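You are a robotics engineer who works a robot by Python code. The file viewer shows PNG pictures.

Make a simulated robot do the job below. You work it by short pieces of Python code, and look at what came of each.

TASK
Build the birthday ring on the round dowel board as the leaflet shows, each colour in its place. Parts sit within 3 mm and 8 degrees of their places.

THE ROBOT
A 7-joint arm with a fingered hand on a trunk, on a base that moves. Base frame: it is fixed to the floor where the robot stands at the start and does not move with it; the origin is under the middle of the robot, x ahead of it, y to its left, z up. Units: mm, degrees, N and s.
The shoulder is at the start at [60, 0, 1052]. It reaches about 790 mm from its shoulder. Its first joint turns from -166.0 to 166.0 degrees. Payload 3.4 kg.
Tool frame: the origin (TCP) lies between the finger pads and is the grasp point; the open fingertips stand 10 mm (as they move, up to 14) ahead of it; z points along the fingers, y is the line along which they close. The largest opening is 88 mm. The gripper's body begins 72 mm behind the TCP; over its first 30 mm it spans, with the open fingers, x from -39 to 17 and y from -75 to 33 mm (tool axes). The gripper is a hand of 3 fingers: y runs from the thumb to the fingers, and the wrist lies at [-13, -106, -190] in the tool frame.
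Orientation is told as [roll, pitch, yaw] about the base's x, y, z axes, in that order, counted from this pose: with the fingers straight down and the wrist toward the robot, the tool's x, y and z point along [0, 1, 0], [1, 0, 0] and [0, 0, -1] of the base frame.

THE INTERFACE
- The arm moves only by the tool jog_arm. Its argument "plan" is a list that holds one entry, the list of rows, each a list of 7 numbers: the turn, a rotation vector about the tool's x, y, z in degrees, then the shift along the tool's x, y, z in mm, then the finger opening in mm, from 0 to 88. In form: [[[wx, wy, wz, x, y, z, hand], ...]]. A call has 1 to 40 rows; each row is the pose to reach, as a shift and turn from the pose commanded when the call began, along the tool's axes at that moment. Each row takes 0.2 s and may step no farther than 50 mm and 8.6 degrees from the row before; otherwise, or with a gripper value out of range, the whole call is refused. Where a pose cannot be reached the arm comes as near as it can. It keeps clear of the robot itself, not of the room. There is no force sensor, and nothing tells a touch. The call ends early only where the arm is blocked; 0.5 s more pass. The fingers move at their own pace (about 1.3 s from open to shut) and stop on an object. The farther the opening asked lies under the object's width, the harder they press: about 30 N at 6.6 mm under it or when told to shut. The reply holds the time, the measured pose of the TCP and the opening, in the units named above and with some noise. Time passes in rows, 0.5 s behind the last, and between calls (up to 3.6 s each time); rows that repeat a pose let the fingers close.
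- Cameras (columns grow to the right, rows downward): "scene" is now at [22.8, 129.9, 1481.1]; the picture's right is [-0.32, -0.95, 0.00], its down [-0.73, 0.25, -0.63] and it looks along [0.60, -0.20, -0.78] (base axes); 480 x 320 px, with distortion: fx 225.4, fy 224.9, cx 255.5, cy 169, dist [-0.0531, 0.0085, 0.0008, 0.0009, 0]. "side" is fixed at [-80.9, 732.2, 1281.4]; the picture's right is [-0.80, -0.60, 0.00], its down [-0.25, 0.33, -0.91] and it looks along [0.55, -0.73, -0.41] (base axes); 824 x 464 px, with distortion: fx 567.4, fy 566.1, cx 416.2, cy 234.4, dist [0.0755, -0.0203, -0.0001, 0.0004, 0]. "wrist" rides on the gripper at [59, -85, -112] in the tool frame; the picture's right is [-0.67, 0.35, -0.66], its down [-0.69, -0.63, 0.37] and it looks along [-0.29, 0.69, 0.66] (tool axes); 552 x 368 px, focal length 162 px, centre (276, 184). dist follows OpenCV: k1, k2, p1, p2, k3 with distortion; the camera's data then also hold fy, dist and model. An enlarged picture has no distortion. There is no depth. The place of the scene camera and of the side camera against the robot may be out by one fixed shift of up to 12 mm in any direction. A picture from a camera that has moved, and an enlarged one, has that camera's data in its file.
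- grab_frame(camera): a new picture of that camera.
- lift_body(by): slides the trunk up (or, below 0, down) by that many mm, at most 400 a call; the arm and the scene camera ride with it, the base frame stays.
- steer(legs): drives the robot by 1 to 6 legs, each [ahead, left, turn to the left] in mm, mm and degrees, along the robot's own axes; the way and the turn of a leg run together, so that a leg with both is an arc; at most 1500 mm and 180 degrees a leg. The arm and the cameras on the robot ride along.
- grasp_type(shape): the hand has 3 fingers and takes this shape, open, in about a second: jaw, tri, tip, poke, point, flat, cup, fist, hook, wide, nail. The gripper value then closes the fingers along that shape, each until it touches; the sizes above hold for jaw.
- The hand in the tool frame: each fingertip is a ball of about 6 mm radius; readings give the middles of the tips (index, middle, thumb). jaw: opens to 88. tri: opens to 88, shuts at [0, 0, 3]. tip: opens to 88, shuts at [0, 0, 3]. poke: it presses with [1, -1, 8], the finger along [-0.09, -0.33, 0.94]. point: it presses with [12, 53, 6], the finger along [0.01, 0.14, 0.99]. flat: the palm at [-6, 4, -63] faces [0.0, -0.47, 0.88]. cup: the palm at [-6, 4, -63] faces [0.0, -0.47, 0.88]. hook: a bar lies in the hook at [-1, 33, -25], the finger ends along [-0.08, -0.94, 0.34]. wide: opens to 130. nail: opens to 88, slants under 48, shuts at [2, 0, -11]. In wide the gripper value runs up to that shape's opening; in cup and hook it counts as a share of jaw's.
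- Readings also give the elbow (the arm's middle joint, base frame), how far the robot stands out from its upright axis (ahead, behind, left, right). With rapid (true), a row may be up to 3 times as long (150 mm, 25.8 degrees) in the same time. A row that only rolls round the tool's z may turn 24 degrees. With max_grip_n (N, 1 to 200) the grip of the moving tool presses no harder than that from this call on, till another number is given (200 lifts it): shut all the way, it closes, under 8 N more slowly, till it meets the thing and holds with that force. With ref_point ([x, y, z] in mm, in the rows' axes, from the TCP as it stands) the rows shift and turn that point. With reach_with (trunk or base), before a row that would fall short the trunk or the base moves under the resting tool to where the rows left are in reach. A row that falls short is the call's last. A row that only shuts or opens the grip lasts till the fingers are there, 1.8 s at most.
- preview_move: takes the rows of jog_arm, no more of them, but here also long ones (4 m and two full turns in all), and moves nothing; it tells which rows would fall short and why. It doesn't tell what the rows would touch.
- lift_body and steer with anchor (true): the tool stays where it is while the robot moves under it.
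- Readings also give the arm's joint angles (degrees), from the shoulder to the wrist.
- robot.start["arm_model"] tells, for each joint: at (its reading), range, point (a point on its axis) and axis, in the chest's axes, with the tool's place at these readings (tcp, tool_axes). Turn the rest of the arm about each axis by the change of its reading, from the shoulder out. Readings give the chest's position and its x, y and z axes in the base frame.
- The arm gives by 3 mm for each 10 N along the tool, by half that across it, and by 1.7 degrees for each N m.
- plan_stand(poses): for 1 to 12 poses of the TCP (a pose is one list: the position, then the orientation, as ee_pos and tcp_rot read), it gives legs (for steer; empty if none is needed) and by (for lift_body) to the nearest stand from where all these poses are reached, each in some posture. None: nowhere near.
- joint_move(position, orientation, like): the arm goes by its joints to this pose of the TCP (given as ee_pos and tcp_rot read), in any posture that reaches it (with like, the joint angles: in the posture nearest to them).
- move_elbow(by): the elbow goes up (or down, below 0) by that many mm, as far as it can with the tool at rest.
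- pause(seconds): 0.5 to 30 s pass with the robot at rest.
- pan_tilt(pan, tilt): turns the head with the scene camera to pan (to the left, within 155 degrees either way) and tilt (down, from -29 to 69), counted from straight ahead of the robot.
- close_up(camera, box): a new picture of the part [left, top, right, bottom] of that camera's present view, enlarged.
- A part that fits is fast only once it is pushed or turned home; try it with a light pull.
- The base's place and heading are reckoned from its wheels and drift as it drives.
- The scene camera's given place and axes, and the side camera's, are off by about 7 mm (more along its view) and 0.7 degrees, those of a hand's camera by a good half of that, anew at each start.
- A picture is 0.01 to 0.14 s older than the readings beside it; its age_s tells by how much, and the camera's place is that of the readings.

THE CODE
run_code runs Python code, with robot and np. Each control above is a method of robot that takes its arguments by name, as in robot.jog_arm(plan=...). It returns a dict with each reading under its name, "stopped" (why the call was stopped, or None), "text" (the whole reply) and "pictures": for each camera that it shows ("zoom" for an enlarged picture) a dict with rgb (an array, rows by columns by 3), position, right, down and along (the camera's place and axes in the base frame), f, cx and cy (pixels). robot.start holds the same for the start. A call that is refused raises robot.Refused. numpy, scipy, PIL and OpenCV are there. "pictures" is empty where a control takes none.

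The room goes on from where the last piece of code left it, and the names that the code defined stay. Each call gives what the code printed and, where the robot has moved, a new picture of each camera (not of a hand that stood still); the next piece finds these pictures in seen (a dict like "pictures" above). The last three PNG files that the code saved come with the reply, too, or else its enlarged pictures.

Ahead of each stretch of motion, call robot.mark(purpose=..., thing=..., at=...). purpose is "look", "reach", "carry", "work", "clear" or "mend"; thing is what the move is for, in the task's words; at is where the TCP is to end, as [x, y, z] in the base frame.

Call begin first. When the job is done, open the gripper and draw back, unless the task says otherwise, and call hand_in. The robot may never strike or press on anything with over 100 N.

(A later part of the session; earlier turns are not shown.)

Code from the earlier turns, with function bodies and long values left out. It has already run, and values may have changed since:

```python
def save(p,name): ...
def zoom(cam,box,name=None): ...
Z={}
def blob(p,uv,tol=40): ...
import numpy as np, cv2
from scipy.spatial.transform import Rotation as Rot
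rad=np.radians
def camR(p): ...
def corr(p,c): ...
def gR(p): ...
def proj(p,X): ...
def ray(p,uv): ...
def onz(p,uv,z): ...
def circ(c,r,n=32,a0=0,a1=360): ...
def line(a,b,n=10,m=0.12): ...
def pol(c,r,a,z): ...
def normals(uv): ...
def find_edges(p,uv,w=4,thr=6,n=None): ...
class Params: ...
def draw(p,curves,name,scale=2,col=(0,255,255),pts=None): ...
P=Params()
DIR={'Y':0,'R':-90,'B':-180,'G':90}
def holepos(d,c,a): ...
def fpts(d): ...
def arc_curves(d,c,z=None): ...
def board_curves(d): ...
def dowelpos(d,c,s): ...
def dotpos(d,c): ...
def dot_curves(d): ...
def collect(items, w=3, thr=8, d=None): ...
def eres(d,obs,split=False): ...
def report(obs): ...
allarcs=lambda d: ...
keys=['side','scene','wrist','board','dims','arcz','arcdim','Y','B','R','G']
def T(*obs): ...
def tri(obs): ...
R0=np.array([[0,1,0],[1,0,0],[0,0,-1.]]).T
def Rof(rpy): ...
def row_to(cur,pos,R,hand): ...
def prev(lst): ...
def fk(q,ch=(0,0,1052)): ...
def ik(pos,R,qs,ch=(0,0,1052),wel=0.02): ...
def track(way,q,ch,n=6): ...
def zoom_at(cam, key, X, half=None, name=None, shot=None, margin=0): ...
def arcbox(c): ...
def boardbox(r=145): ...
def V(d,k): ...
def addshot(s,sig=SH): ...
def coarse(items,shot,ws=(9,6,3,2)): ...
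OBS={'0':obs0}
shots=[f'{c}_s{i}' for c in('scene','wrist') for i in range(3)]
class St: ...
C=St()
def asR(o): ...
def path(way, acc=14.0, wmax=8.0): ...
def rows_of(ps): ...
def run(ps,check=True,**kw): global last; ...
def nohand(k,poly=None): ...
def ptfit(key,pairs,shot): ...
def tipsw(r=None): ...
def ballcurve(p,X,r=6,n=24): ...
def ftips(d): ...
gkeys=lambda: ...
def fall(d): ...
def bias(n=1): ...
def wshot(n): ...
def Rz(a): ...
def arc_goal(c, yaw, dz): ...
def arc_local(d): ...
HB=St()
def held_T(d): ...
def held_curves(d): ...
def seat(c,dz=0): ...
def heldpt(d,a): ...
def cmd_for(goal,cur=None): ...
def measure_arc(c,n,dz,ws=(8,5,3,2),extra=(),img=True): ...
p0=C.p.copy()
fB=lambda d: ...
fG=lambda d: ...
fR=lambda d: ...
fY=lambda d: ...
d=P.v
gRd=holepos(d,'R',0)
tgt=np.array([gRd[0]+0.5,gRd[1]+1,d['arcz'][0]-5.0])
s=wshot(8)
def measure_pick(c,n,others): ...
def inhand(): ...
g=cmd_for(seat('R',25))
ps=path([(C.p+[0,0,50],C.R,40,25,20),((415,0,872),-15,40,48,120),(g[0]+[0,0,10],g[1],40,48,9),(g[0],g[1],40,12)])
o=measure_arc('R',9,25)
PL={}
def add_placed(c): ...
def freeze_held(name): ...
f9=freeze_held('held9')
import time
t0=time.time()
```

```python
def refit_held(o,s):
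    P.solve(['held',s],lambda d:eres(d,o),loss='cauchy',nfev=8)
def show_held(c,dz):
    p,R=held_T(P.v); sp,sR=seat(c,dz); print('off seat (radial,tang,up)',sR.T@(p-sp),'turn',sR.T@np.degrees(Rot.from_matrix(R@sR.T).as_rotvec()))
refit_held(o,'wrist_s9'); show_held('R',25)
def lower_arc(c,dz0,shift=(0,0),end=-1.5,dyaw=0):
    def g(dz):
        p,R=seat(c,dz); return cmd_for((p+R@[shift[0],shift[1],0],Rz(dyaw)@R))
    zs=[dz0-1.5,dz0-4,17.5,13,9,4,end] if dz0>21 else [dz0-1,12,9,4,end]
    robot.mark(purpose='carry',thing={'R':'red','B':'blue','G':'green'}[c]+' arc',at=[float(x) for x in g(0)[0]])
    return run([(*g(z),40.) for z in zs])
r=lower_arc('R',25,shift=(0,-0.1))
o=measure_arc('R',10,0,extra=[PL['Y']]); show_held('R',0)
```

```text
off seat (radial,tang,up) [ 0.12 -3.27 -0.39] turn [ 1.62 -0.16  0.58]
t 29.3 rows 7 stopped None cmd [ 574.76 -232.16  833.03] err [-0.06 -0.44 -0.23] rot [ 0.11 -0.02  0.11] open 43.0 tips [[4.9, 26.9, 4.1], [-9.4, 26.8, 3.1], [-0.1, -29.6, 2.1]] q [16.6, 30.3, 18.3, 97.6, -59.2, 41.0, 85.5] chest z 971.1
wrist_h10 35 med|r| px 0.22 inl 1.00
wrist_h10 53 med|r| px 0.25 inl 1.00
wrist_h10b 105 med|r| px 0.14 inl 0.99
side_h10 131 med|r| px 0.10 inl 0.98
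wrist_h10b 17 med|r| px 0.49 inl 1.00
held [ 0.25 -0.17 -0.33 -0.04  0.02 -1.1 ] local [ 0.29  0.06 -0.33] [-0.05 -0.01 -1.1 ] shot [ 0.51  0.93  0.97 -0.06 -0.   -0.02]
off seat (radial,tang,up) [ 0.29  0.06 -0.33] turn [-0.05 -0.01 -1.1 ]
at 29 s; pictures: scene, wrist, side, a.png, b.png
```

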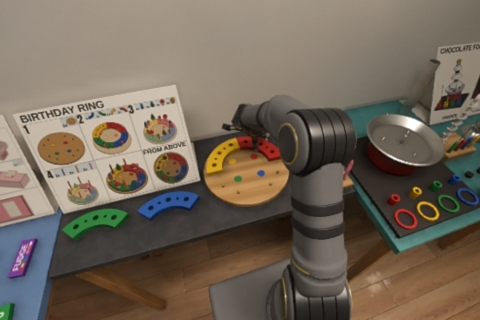

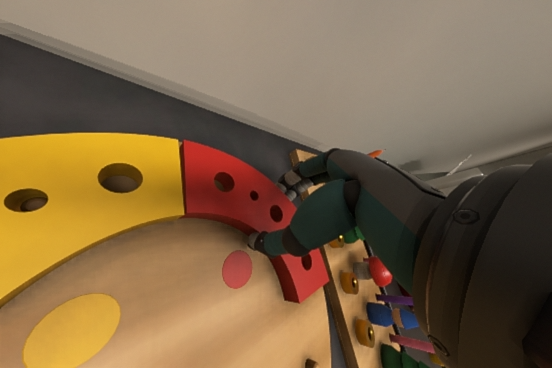

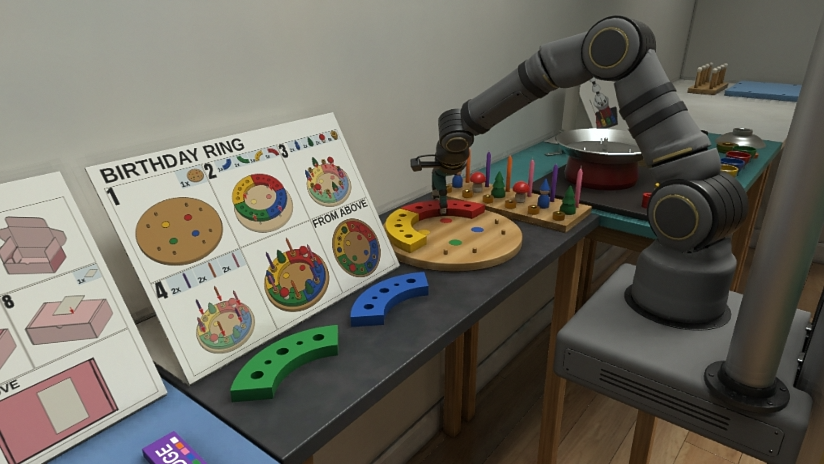

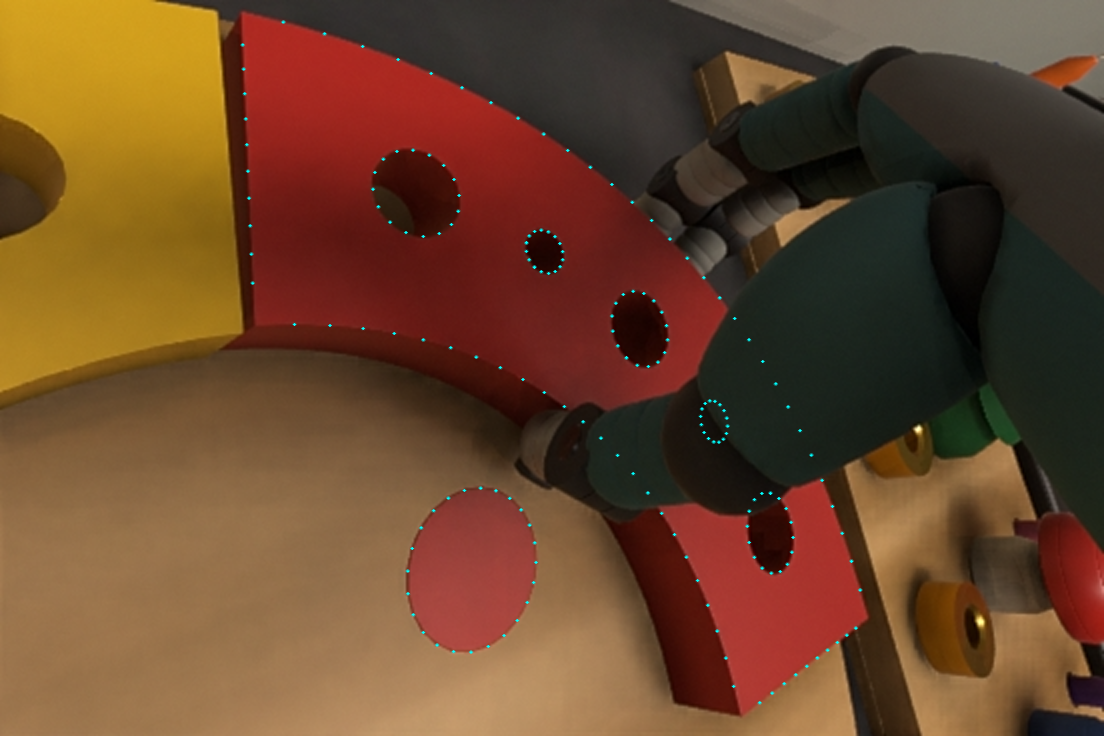

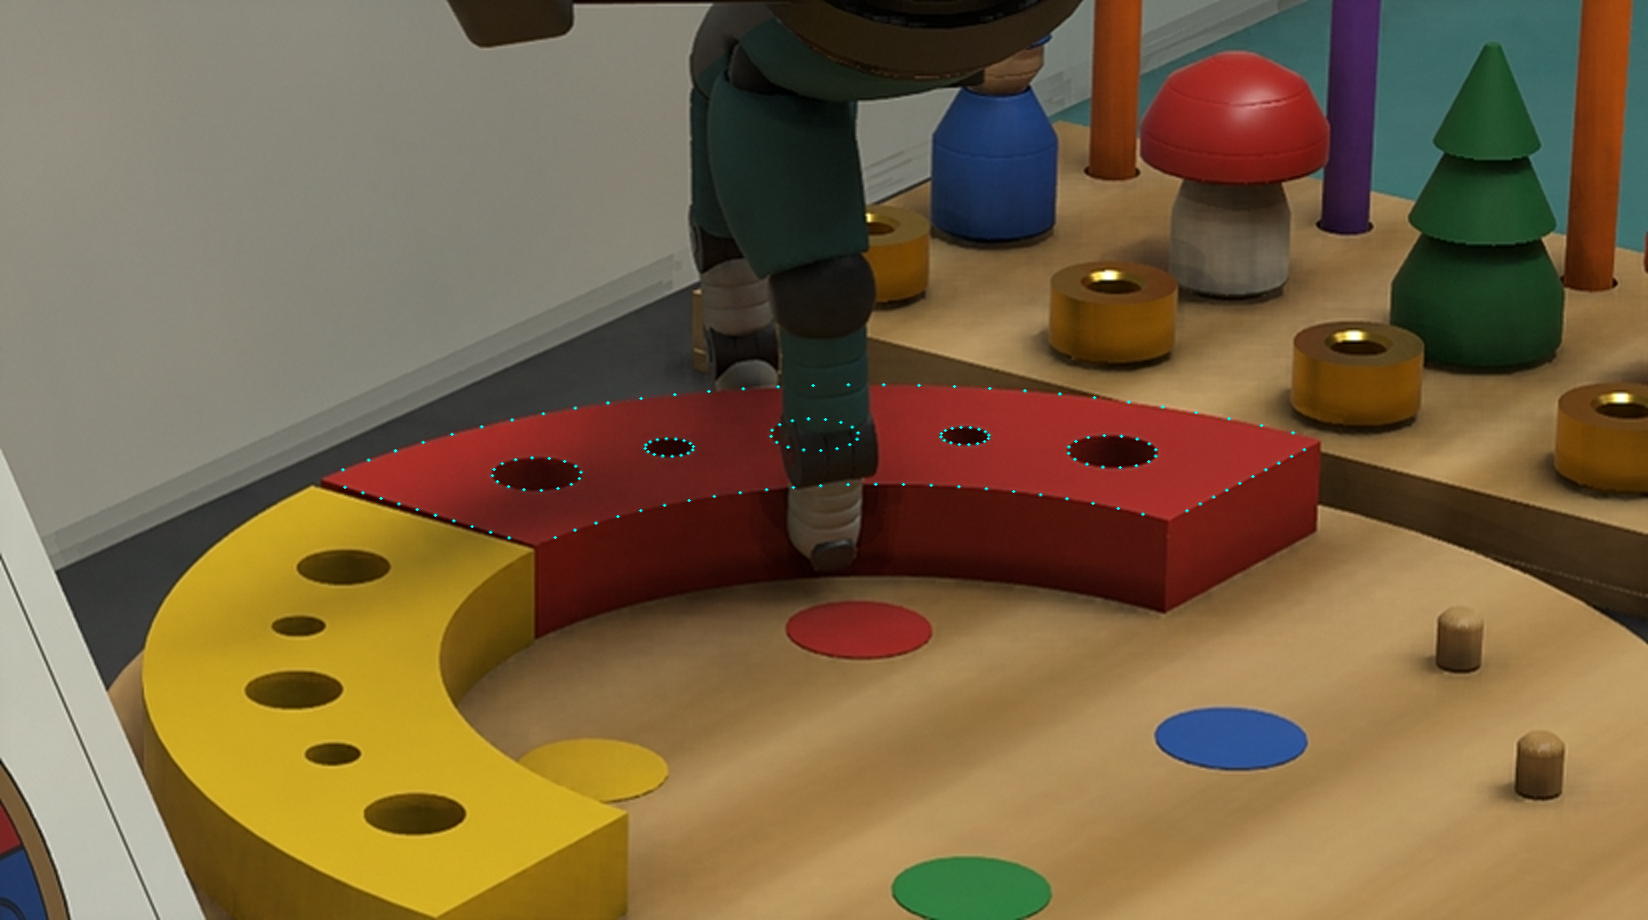

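```python
p,R=held_T(P.v); g=cmd_for((p,Rz(1.3)@R))
r=run([(g[0],g[1],40.),(g[0],g[1],62.)])
d=P.v; gB=holepos(d,'B',0); tgt=np.array([gB[0]+1.5,gB[1]+1.5,d['arcz'][0]-4.5])
robot.mark(purpose='reach',thing='blue arc',at=[float(x) for x in tgt])
ps=path([(C.p+[0,0,38],C.R,62,30,16),((450,-20,872),-15,62,48,70),(tgt+[-2,-8,45],-1,62,48,30),(tgt+[0,0,20],-1,62,25,10),(tgt,-1,62,14)])
ps.append((ps[-1][0],ps[-1][1],40.))
r=run(ps,max_grip_n=12)
s=wshot(11)
zoom_at('wrist','wrist_arcs11',np.vstack([arcbox(c) for c in 'B']),shot=s,margin=6)
zoom_at('side','side_tmp',arcbox('B'),margin=10)
measure_pick('B',11,[fG,dot_curves])
draw(V(P.v,'wrist_arcs11'),held_curves(P.v),'a.png')
add_placed('R'); zoom_at('side','side_b11',boardbox(),margin=6); zoom_at('scene','scene_b11',boardbox(),margin=6,shot='scene_s2')
o=collect([(k,PL[c],.6) for k in('side_b11','scene_b11') for c in 'YR'],4); P.solve(['pY','pR'],lambda d:eres(d,o),loss='cauchy'); report(o); print(P.v['pY'],P.v['pR'])
draw(V(P.v,'side_b11'),PL['Y'](P.v)+PL['R'](P.v)+dot_curves(P.v),'b.png');
```

```text
t 30.6 rows 2 stopped None cmd [ 574.72 -232.08  833.03] err [-0.72 -0.42 -0.03] rot [ 0.11 -0.02 -0.09] open 62.1 tips [[4.6, 35.4, 3.9], [-10.3, 35.6, 3.4], [-0.2, -38.3, 2.9]] q [16.8, 30.2, 18.3, 98.1, -59.6, 40.1, 85.0] chest z 971.1
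t 34.7 rows 14 stopped None cmd [453.44 103.8  814.31] err [ 0.56  1.1  -0.81] rot [ 0.2 -0.1 -0.1] open 44.3 tips [[5.9, 28.7, 2.5], [-9.6, 29.1, 3.0], [1.0, -28.5, 1.8]] q [-9.5, 25.9, 35.6, 113.6, -75.2, 38.7, 99.9] chest z 970.9
wrist_arcs11 107 med|r| px 0.12 inl 1.00
side_tmp 135 med|r| px 0.23 inl 0.99
wrist_arcs11 6 med|r| px 0.56 inl 1.00
held [ 2.37 -0.2  -0.37 -0.03  0.08 -0.94] shot [-0.53  0.76 -0.03 -0.04  0.02 -0.08]
in hand [-1.68  0.9  -4.13] [ 0.08 -0.03  0.82]
side_b11 64 med|r| px 1.05 inl 0.48
side_b11 59 med|r| px 0.51 inl 0.54
scene_b11 18 med|r| px 1.70 inl 0.33
scene_b11 46 med|r| px 1.51 inl 0.30
[ 0.15 -0.1   0.36] [ 0.16 -0.23 -0.75]
at 35 s; pictures: scene, wrist, side, a.png, b.png
```

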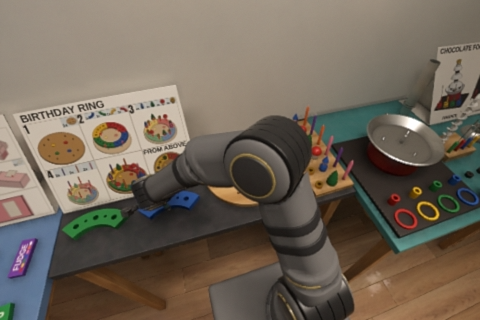

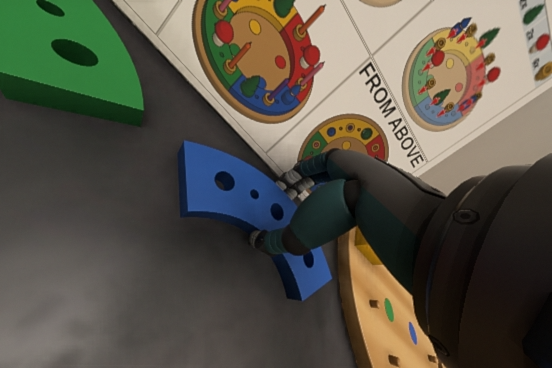

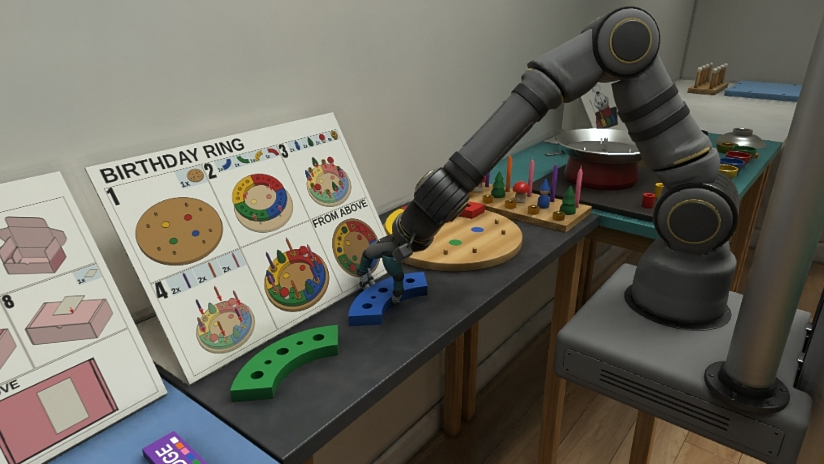

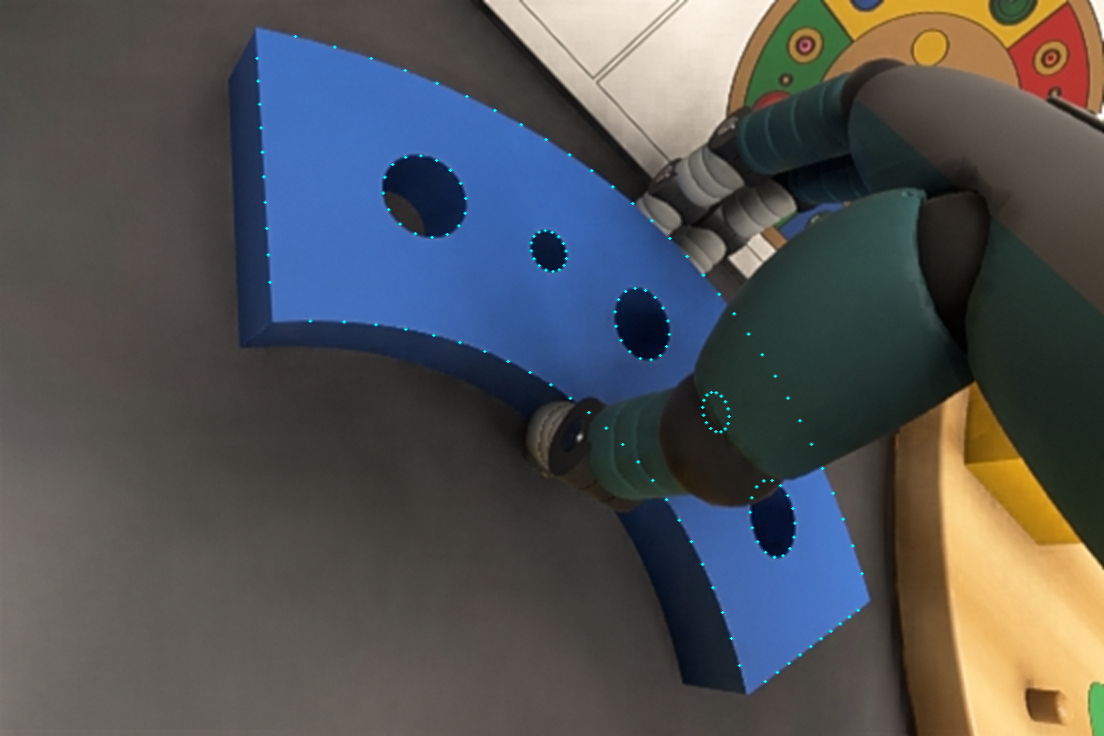

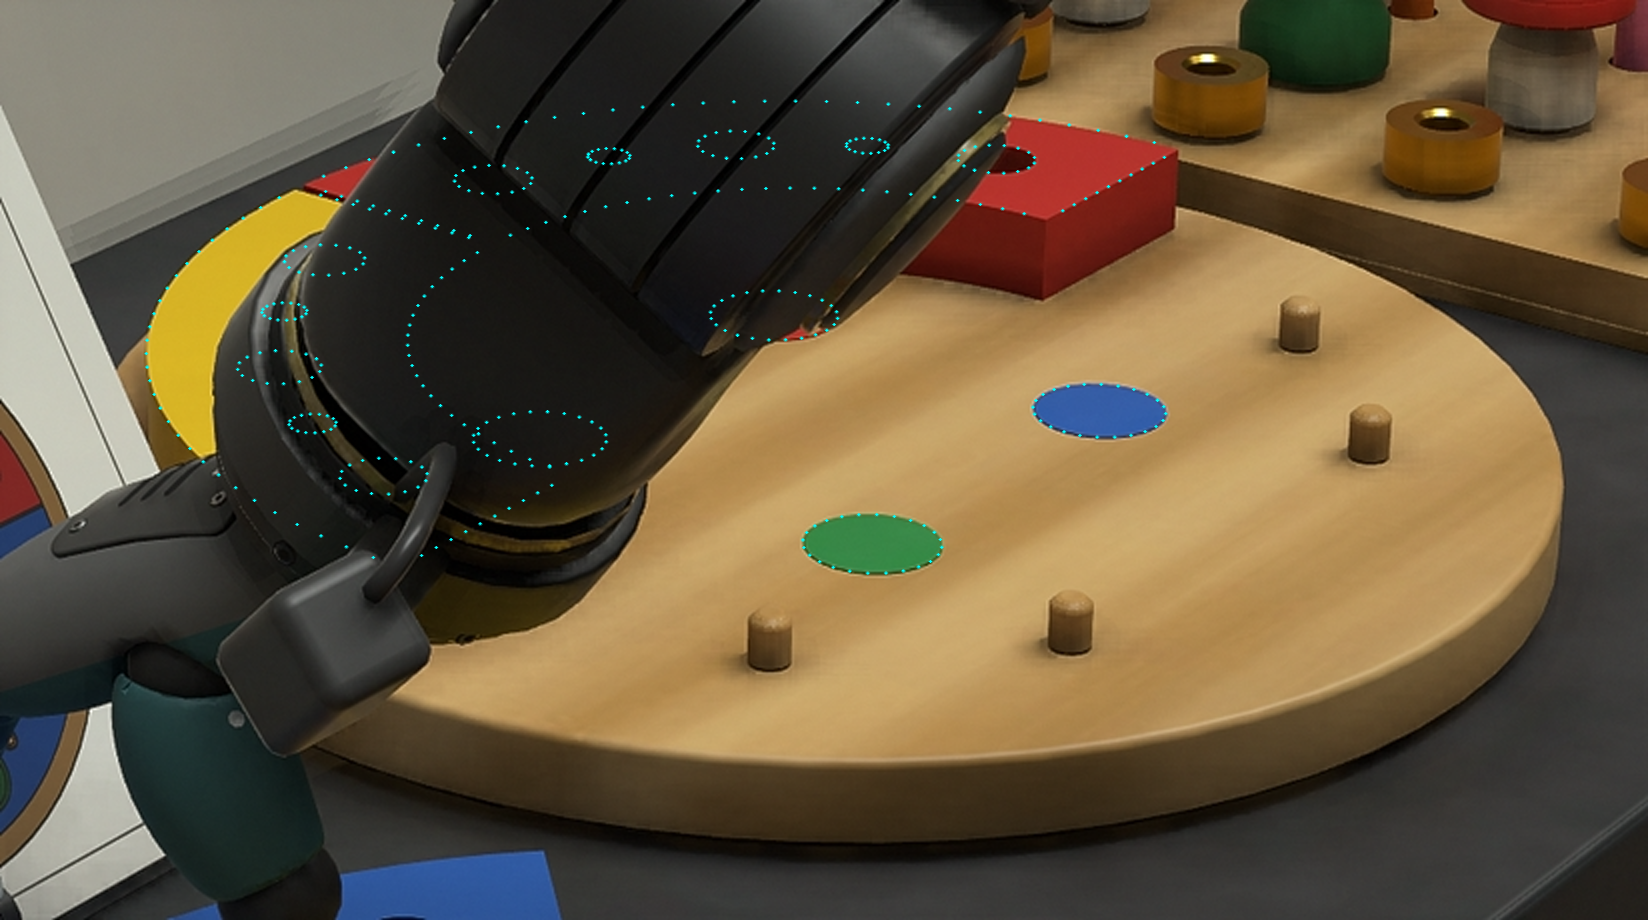

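```python
P.v['pY']=np.array([-.17,.3,.72]); P.v['pR']=np.array([.2,-.2,0.])
g=cmd_for(seat('B',25)); print(g[0])
ps=path([(C.p+[-3,0,50],C.R,40,25,20),((440,-30,872),-50,40,48,60),(g[0]+[0,0,10],g[1],40,48,9),(g[0],g[1],40,12)])
print(len(ps),robot.preview_move(plan=[rows_of(ps)])['text'])
robot.mark(purpose='carry',thing='blue arc',at=[float(x) for x in g[0]-[0,0,25]])
r=run(ps)
o=measure_arc('B',12,25,extra=[PL['R']]); inhand()
```

```text
[ 424.37 -232.04  859.53]
21 every row is in reach
fingertips at the last pose, as now bent (base frame): [[407.0, -256.0, 857.0], [397.0, -246.0, 857.0], [446.0, -212.0, 857.0]]
t 39.4 rows 21 stopped None cmd [ 424.37 -232.04  859.53] err [-0.87 -0.66  0.17] rot [-0.13 -0.24  0.05] open 39.2 tips [[4.9, 25.8, 2.8], [-10.3, 26.2, 2.8], [0.4, -27.9, 2.9]] q [11.3, 25.9, 13.8, 98.2, -29.8, 87.1, 147.9] chest z 971.1
wrist_h12 48 med|r| px 0.49 inl 0.79
wrist_h12 59 med|r| px 0.57 inl 0.71
wrist_h12b 18 med|r| px 0.94 inl 0.61
side_h12 31 med|r| px 0.81 inl 0.61
wrist_h12b 24 med|r| px 0.49 inl 0.92
held [ 0.26 -1.96  0.42 -2.63  4.51 -0.09] local [1.17 1.59 0.42] [-1.26 -5.07 -0.09] shot [ 1.4   0.1   0.88 -0.03  0.08 -0.02]
in hand [-0.11  2.1  -4.55] [-4.98 -1.32  0.91]
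at 39 s; pictures: scene, wrist, side, a.png, b.png
```

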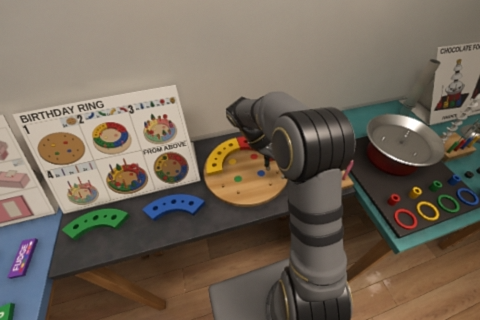

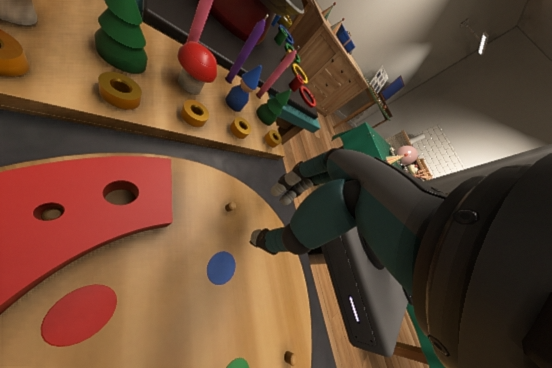

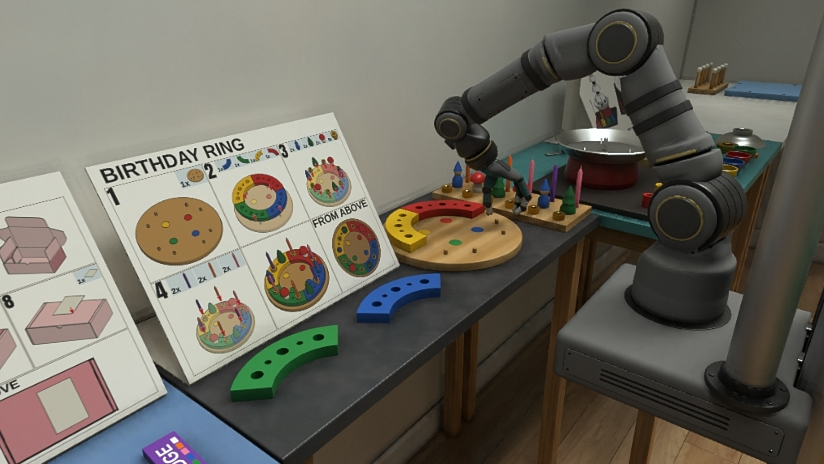

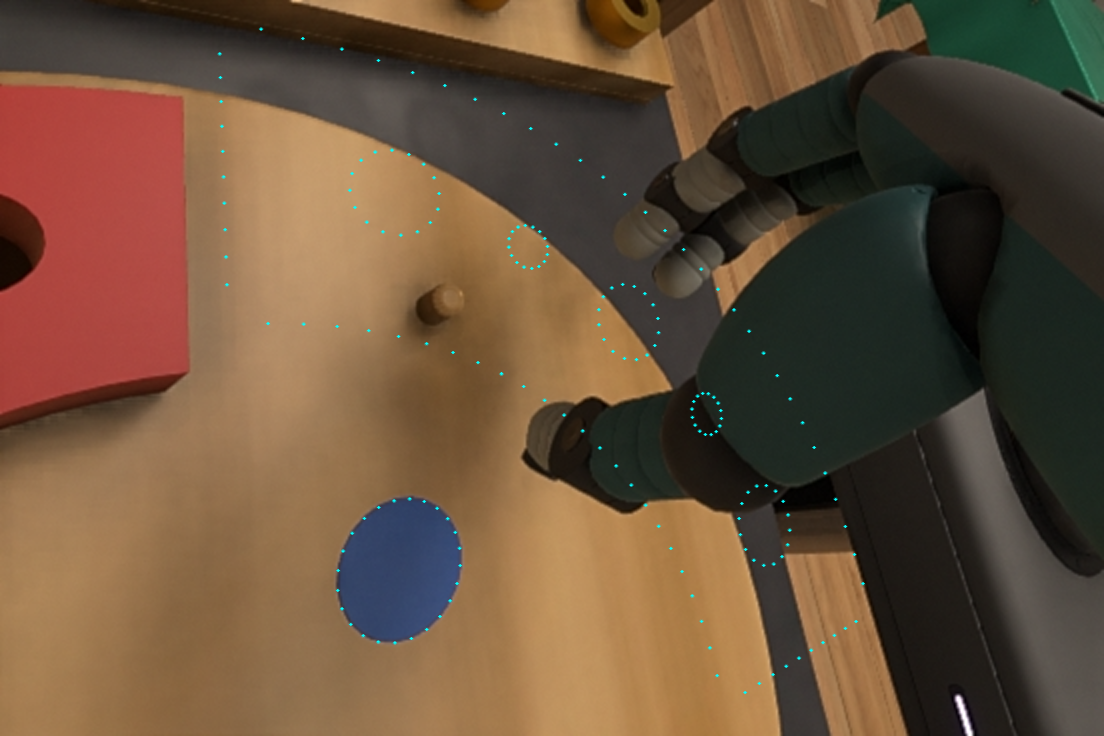

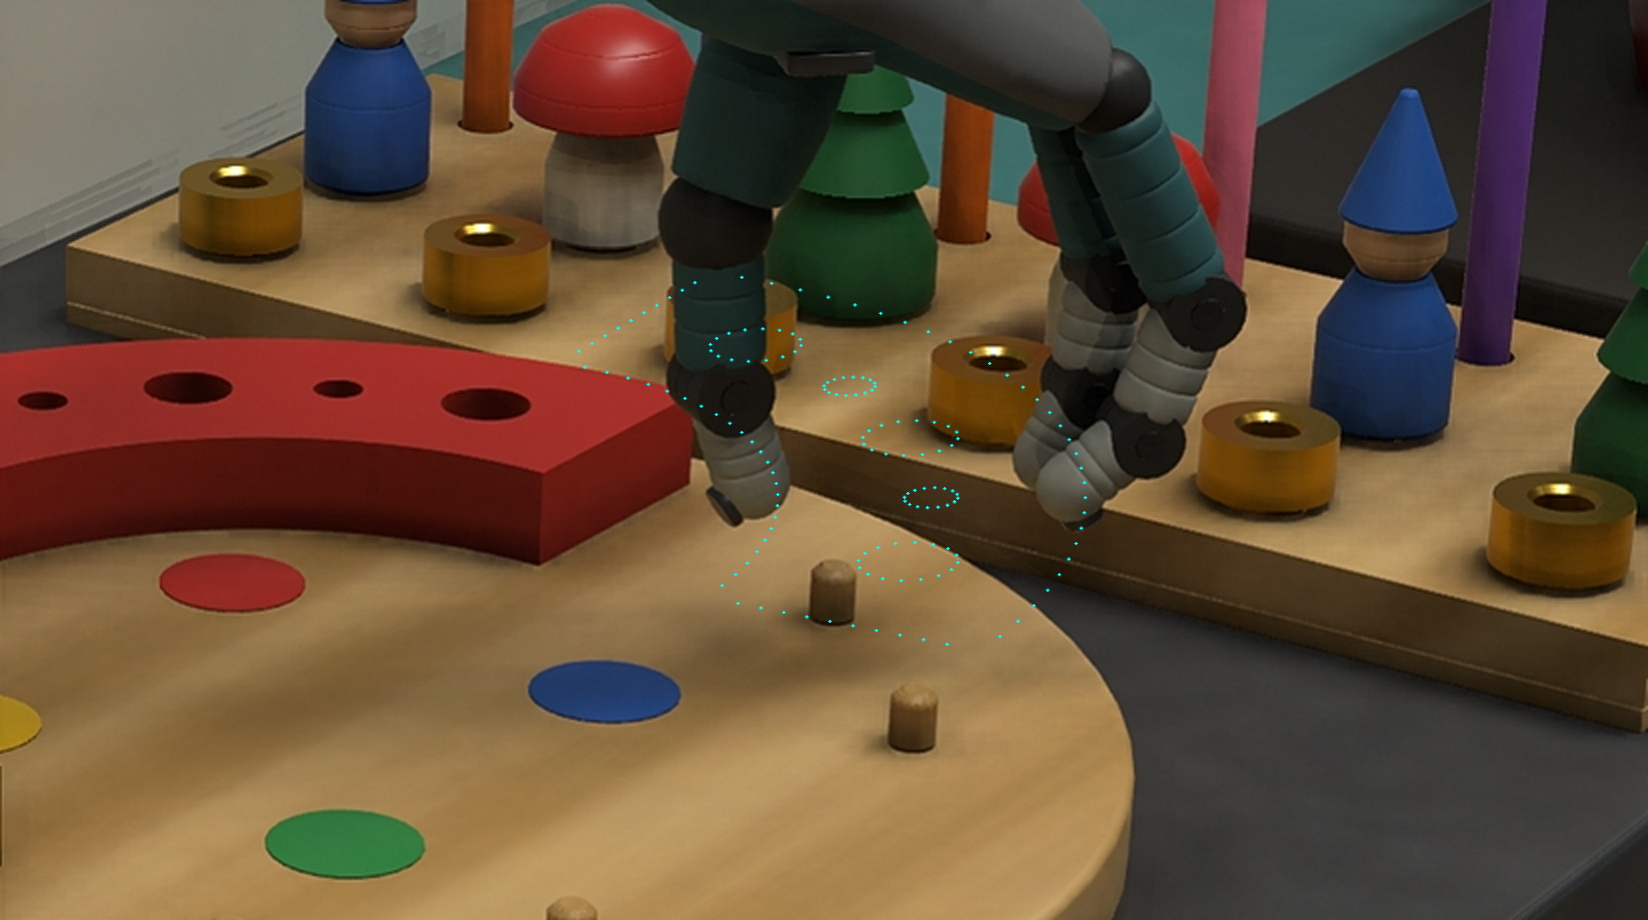

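```python
draw(V(P.v,'side_tmp'),[],'a.png')
P.add('B2',P.v['B'].copy())
zoom_at('side','side_blue',arcbox('B'),margin=22); zoom_at('scene','scene_blue',arcbox('B'),margin=12,shot='scene_s2')
draw(V(P.v,'side_blue'),arc_curves(P.v,'B'),'b.png');draw(V(P.v,'scene_blue'),arc_curves(P.v,'B'),'c.png');
```

```text
at 39 s; pictures: a.png, b.png, c.png
```

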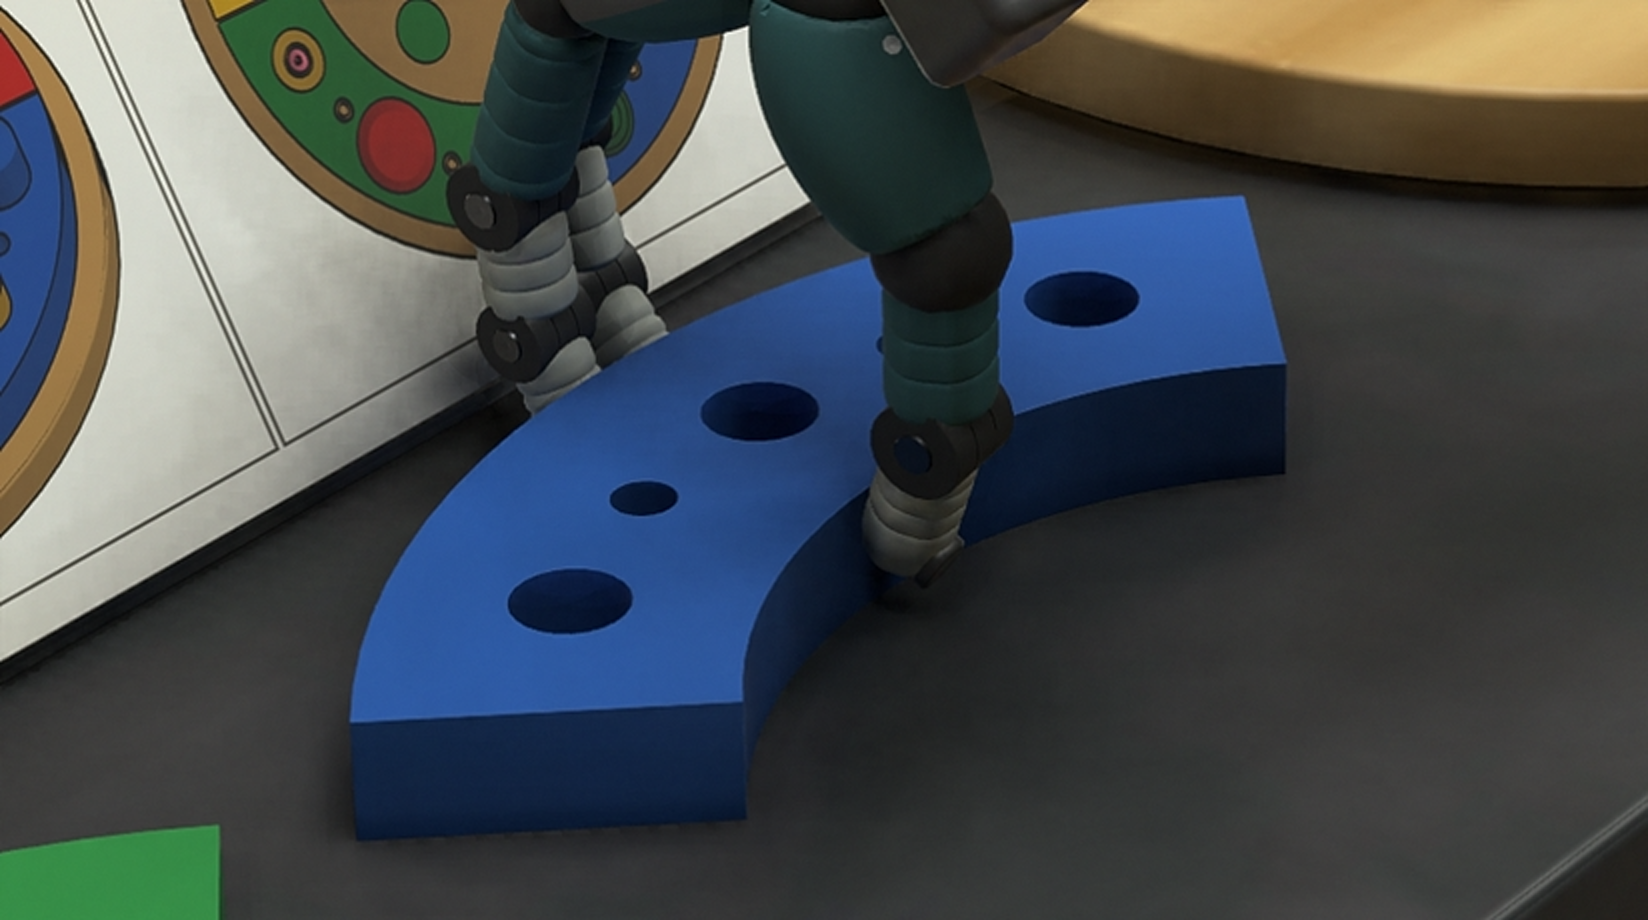

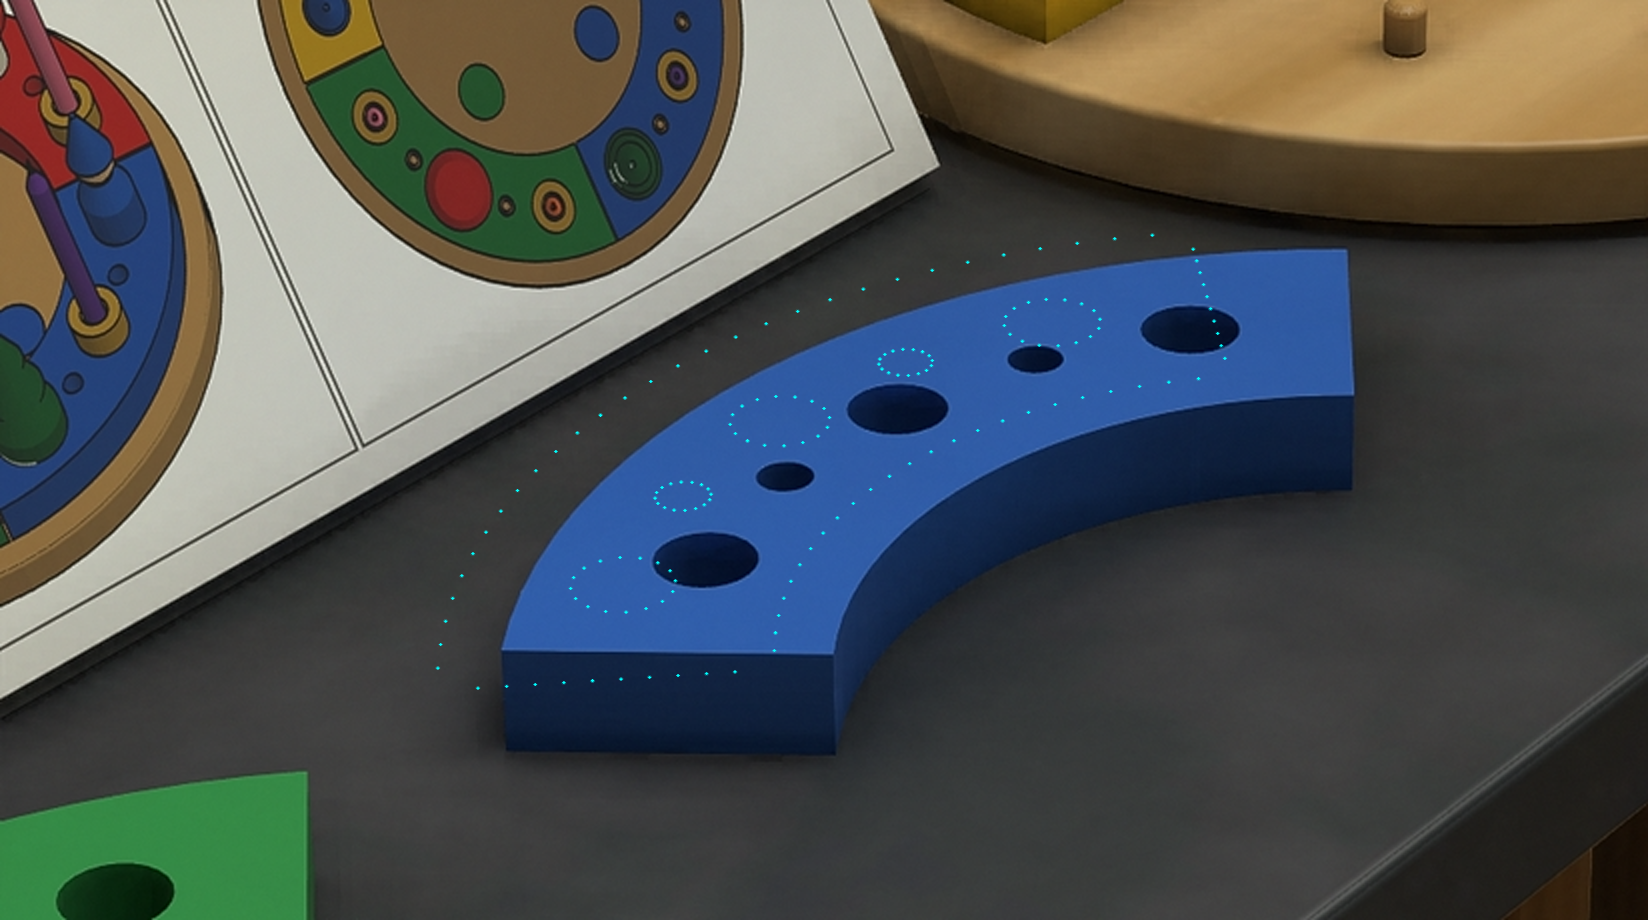

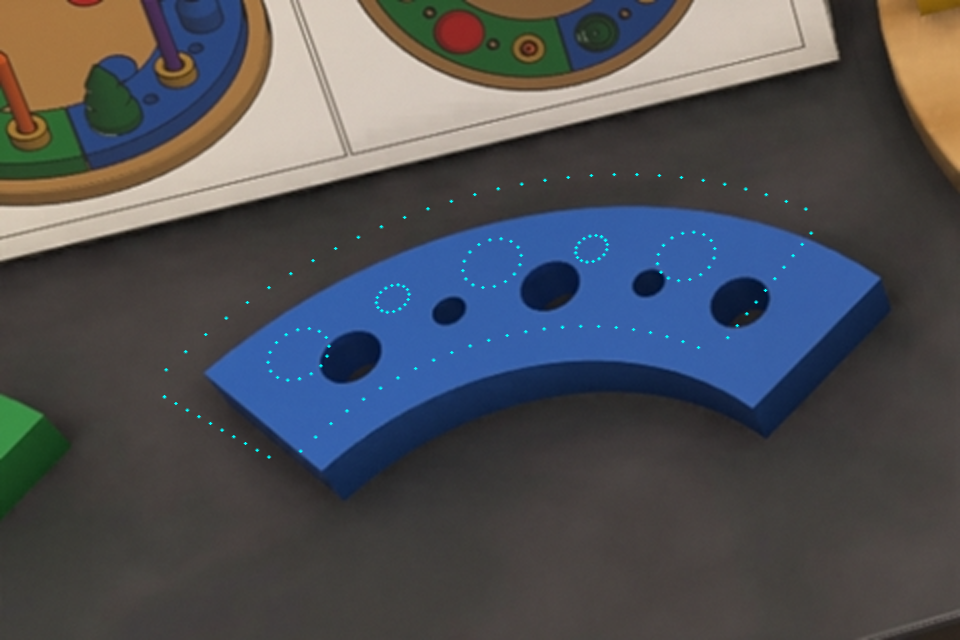

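```python
pairs=[('side_blue',30,(353,280)),('side_blue',0,(449,204)),('side_blue',-30,(595,165))]
P.solve(['B2'],lambda d:np.concatenate([proj(V(d,k),holepos(d,'B2',a))-uv for k,a,uv in pairs]),loss='linear')
fB2=lambda d:arc_curves(d,'B2')
for w in(4,2):
    o=collect([('side_blue',fB2,.6),('scene_blue',fB2,.6)],w); P.solve(['B2'],lambda d:eres(d,o),loss='cauchy')
report(o); print(P.v['B2'],holepos(P.v,'B2',0))
zoom_at('side','side_b12',boardbox(),margin=6)
Z['wrist_tray12']=zoom('wrist',[0,0,300,200]); Z['wrist_tray12']['shot']='wrist_s12'
Z['wrist_tray12b']=zoom('wrist',[160,10,340,170]); Z['wrist_tray12b']['shot']='wrist_s12'
P.add('pY2',[0,0,0])
its=[('side_b12',PL['Y'],.6),('side_b12',PL['R'],.6),('wrist_h12',PL['R'],.6),('wrist_h12',dot_curves,.6,nohand('wrist_h12'))]
for w in(4,2):
    o=collect(its,w); P.solve(['pY','pR','wrist_s12'],lambda d:eres(d,o),loss='cauchy')
report(o); print(P.v['pY'],P.v['pR'],P.v['wrist_s12'])
OBS['w12']=o; shots.append('wrist_s12'); allobs=sum(OBS.values(),[])
P.solve(gkeys(),fall,loss='cauchy',nfev=8)
for k in ['side','wrist','board','arcz','thick','pY','pR','hand3']+[s for s in shots if 'wrist' in s]: print(k,P.v[k],P.sd[k])
o=collect([('side_blue',fB2,.6),('scene_blue',fB2,.6)],2); P.solve(['B2'],lambda d:eres(d,o),loss='cauchy'); print(P.v['B2'])
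print(np.array([np.r_[l[0],l[1],l[2]] for l in C.log]))
draw(V(P.v,'side_b12'),PL['Y'](P.v)+PL['R'](P.v)+dot_curves(P.v),'b.png');
```

```text
side_blue 154 med|r| px 0.19 inl 1.00
scene_blue 154 med|r| px 0.25 inl 1.00
[335.46 103.72  -8.78] [439.23  87.69 818.81]
side_b12 153 med|r| px 0.14 inl 1.00
side_b12 149 med|r| px 0.07 inl 0.95
wrist_h12 63 med|r| px 0.22 inl 0.98
wrist_h12 53 med|r| px 0.24 inl 1.00
[-0.17  0.26  0.67] [ 0.09  0.12 -0.73] [ 1.13  0.72  1.58 -0.02  0.13 -0.02]
side [11.78 -8.11 13.26  0.05 -0.52 -0.11] [0.74 0.65 0.57 0.02 0.04 0.02]
wrist [-2.04  0.75  1.8  -0.73  0.5  -0.31] [0.46 0.34 0.51 0.04 0.03 0.04]
board [ 498.66 -158.88  820.18   44.16] [0.22 0.23 0.67 0.04]
arcz [818.33] [0.66]
thick [17.9] [0.05]
pY [-0.21  0.33  0.7 ] [0.07 0.06 0.04]
pR [ 0.03  0.17 -0.74] [0.07 0.09 0.07]
hand3 [ 0.3  -0.11  0.08] [0.38 0.39 0.49]
wrist_s0 [ 0.33 -0.07 -0.02  0.01  0.03 -0.03] [0.32 0.35 0.32 0.04 0.04 0.04]
wrist_s1 [ 0.12 -0.05 -0.24  0.   -0.    0.03] [0.31 0.31 0.32 0.04 0.04 0.03]
wrist_s2 [ 0.23 -0.23 -0.05  0.03  0.03 -0.01] [0.33 0.32 0.35 0.04 0.05 0.05]
wrist_s3 [-0.38 -0.52 -0.11 -0.02 -0.04 -0.08] [0.21 0.23 0.2  0.03 0.04 0.03]
wrist_s5 [-0.04  0.55 -0.4   0.   -0.01  0.04] [0.23 0.28 0.24 0.05 0.05 0.04]
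wrist_s9 [-0.39 -0.14 -0.03 -0.02 -0.01  0.03] [0.23 0.24 0.22 0.05 0.05 0.04]
wrist_s8 [-0.01  0.17  0.23 -0.02 -0.02 -0.02] [0.26 0.28 0.28 0.05 0.05 0.04]
wrist_s12 [ 0.09  0.3   0.64 -0.01  0.05  0.01] [0.3  0.33 0.29 0.05 0.05 0.05]
[336.13 103.17  -8.75]
[[ 376.47  107.49  865.     -0.97    0.11   -0.6    -0.1    -0.2    -0.  ]
 [ 373.75  105.2   815.      0.25   -1.6    -0.3    -0.1    -0.1    -0.  ]
 [ 571.95  -83.69  850.79   -0.05   -0.61    0.41   -0.43   -0.13   -0.18]
 [ 572.41  -82.5   839.24   -0.11   -0.4     1.66    0.04    0.09   -0.08]
 [ 572.41  -82.5   842.74   -0.41    1.1    -0.04    0.04    0.09   -0.08]
 [ 572.41  -82.8   839.24    0.09   -0.2    -0.84   -0.03    0.16   -0.08]
 [ 377.26  314.95  814.26   -1.26    0.85    0.34    0.1     0.2     0.3 ]
 [ 572.64 -234.34  859.25   -0.94    0.44    0.45   -0.07   -0.04    0.12]
 [ 574.76 -232.16  833.03   -0.06   -0.44   -0.23    0.11   -0.02    0.11]
 [ 574.72 -232.08  833.03   -0.72   -0.42   -0.03    0.11   -0.02   -0.09]
 [ 453.44  103.8   814.31    0.56    1.1    -0.81    0.2    -0.1    -0.1 ]
 [ 424.37 -232.04  859.53   -0.87   -0.66    0.17   -0.13   -0.24    0.05]]
at 39 s; pictures: b.png
```

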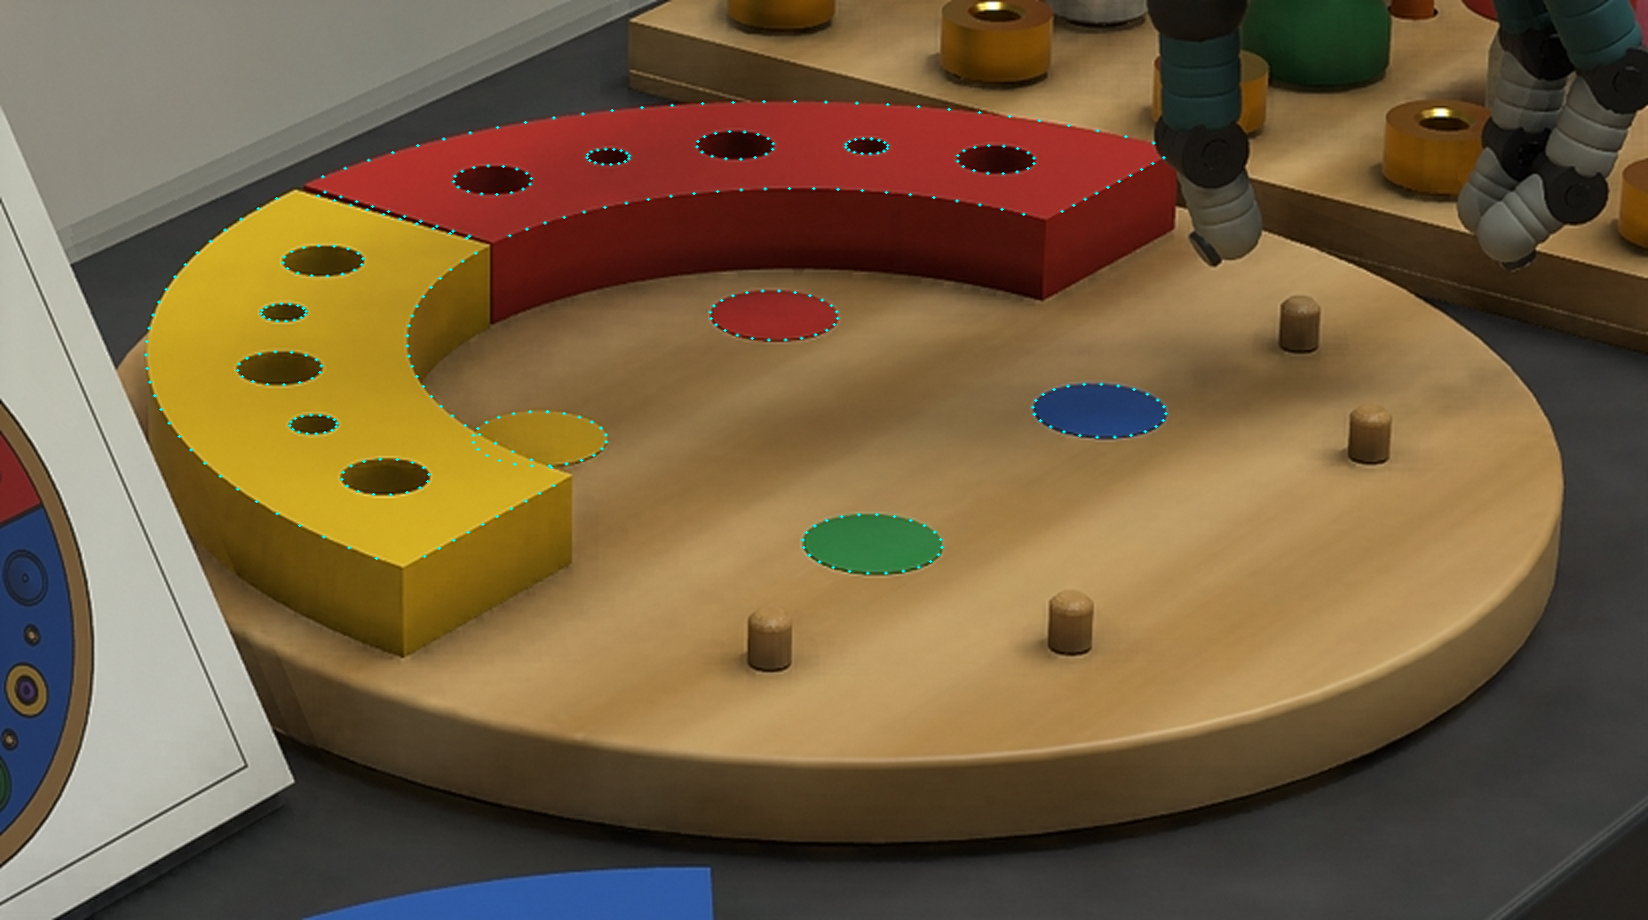

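```python
d=P.v; gB=holepos(d,'B2',0); yw=d['B2'][2]-0.6; tgt=np.array([gB[0]+0.9,gB[1]+1.0,d['arcz'][0]-5.0])
robot.mark(purpose='mend',thing='blue arc',at=[float(x) for x in tgt])
ps=path([((440,-40,868),-60,56,48,80),(tgt+[0,-4,40],yw,64,48,20),(tgt+[0,0,18],yw,64,25,8),(tgt,yw,64,14)])
ps.append((ps[-1][0],ps[-1][1],0.))
r=run(ps,max_grip_n=15)
def look_pick(c,n,others,dz=0):
    s=wshot(n); d=P.v
    zoom_at('wrist',f'wrist_arcs{n}',arcbox(c)+[0,0,dz],shot=s,margin=6); zoom_at('side','side_tmp',arcbox(c)+[0,0,dz],margin=10)
    HB.p,HB.R=holepos(d,c,0)+[0,0,dz],Rz(d[c][2]); P.v['held']=np.zeros(6); kw=f'wrist_arcs{n}'
    its=[(kw,held_curves,.6,nohand(kw)),('side_tmp',held_curves,.6)]+[(kw,f,.6,nohand(kw)) for f in others]
    for w in(12,9,6,3,2):
        o=collect(its,w); P.solve(['held',s],lambda d:eres(d,o),loss='cauchy',fs=max(1,w/2),nfev=8)
    report(o); print('held',P.v['held'],'shot',P.v[s]); inhand()
    draw(V(P.v,kw),held_curves(P.v),'a.png'); draw(V(P.v,'side_tmp'),held_curves(P.v),'b.png')
look_pick('B2',13,[])
ps=path([(C.p+[0,0,20],C.R,0,12)]); r=run(ps)
look_pick('B2',14,[],dz=20)
```

```text
t 45.0 rows 20 stopped None cmd [440.8   88.19 813.33] err [-1.2  -0.69 -0.33] rot [-0.41 -0.03  0.05] open 44.5 tips [[5.1, 27.3, 3.2], [-9.7, 27.3, 2.9], [0.3, -31.5, 3.1]] q [-9.5, 24.3, 36.5, 116.5, -74.0, 43.8, 107.4] chest z 970.9
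wrist_arcs13 107 med|r| px 0.09 inl 1.00
side_tmp 131 med|r| px 0.18 inl 0.99
held [-0.14 -0.22 -0.51 -0.02  0.06 -0.36] shot [-0.07  0.39  0.14 -0.02 -0.01 -0.03]
in hand [-1.38 -0.83 -4.49] [ 0.06 -0.03 -0.24]
t 46.1 rows 3 stopped None cmd [440.8   88.19 833.33] err [-1.   -0.99 -0.63] rot [-0.31 -0.05 -0.05] open 42.4 tips [[5.1, 27.3, 3.2], [-9.7, 27.3, 2.9], [0.4, -29.8, 1.7]] q [-8.1, 21.3, 38.1, 116.0, -69.3, 44.4, 102.8] chest z 970.9
wrist_arcs14 107 med|r| px 0.10 inl 1.00
side_tmp 130 med|r| px 0.17 inl 1.00
held [-0.17 -0.48 -0.51 -0.56  0.05 -0.97] shot [-0.85  0.3   0.44  0.01 -0.06 -0.06]
in hand [-1.63 -0.82 -4.49] [-0.04 -0.56  0.37]
at 46 s; pictures: scene, wrist, side, a.png, b.png
```

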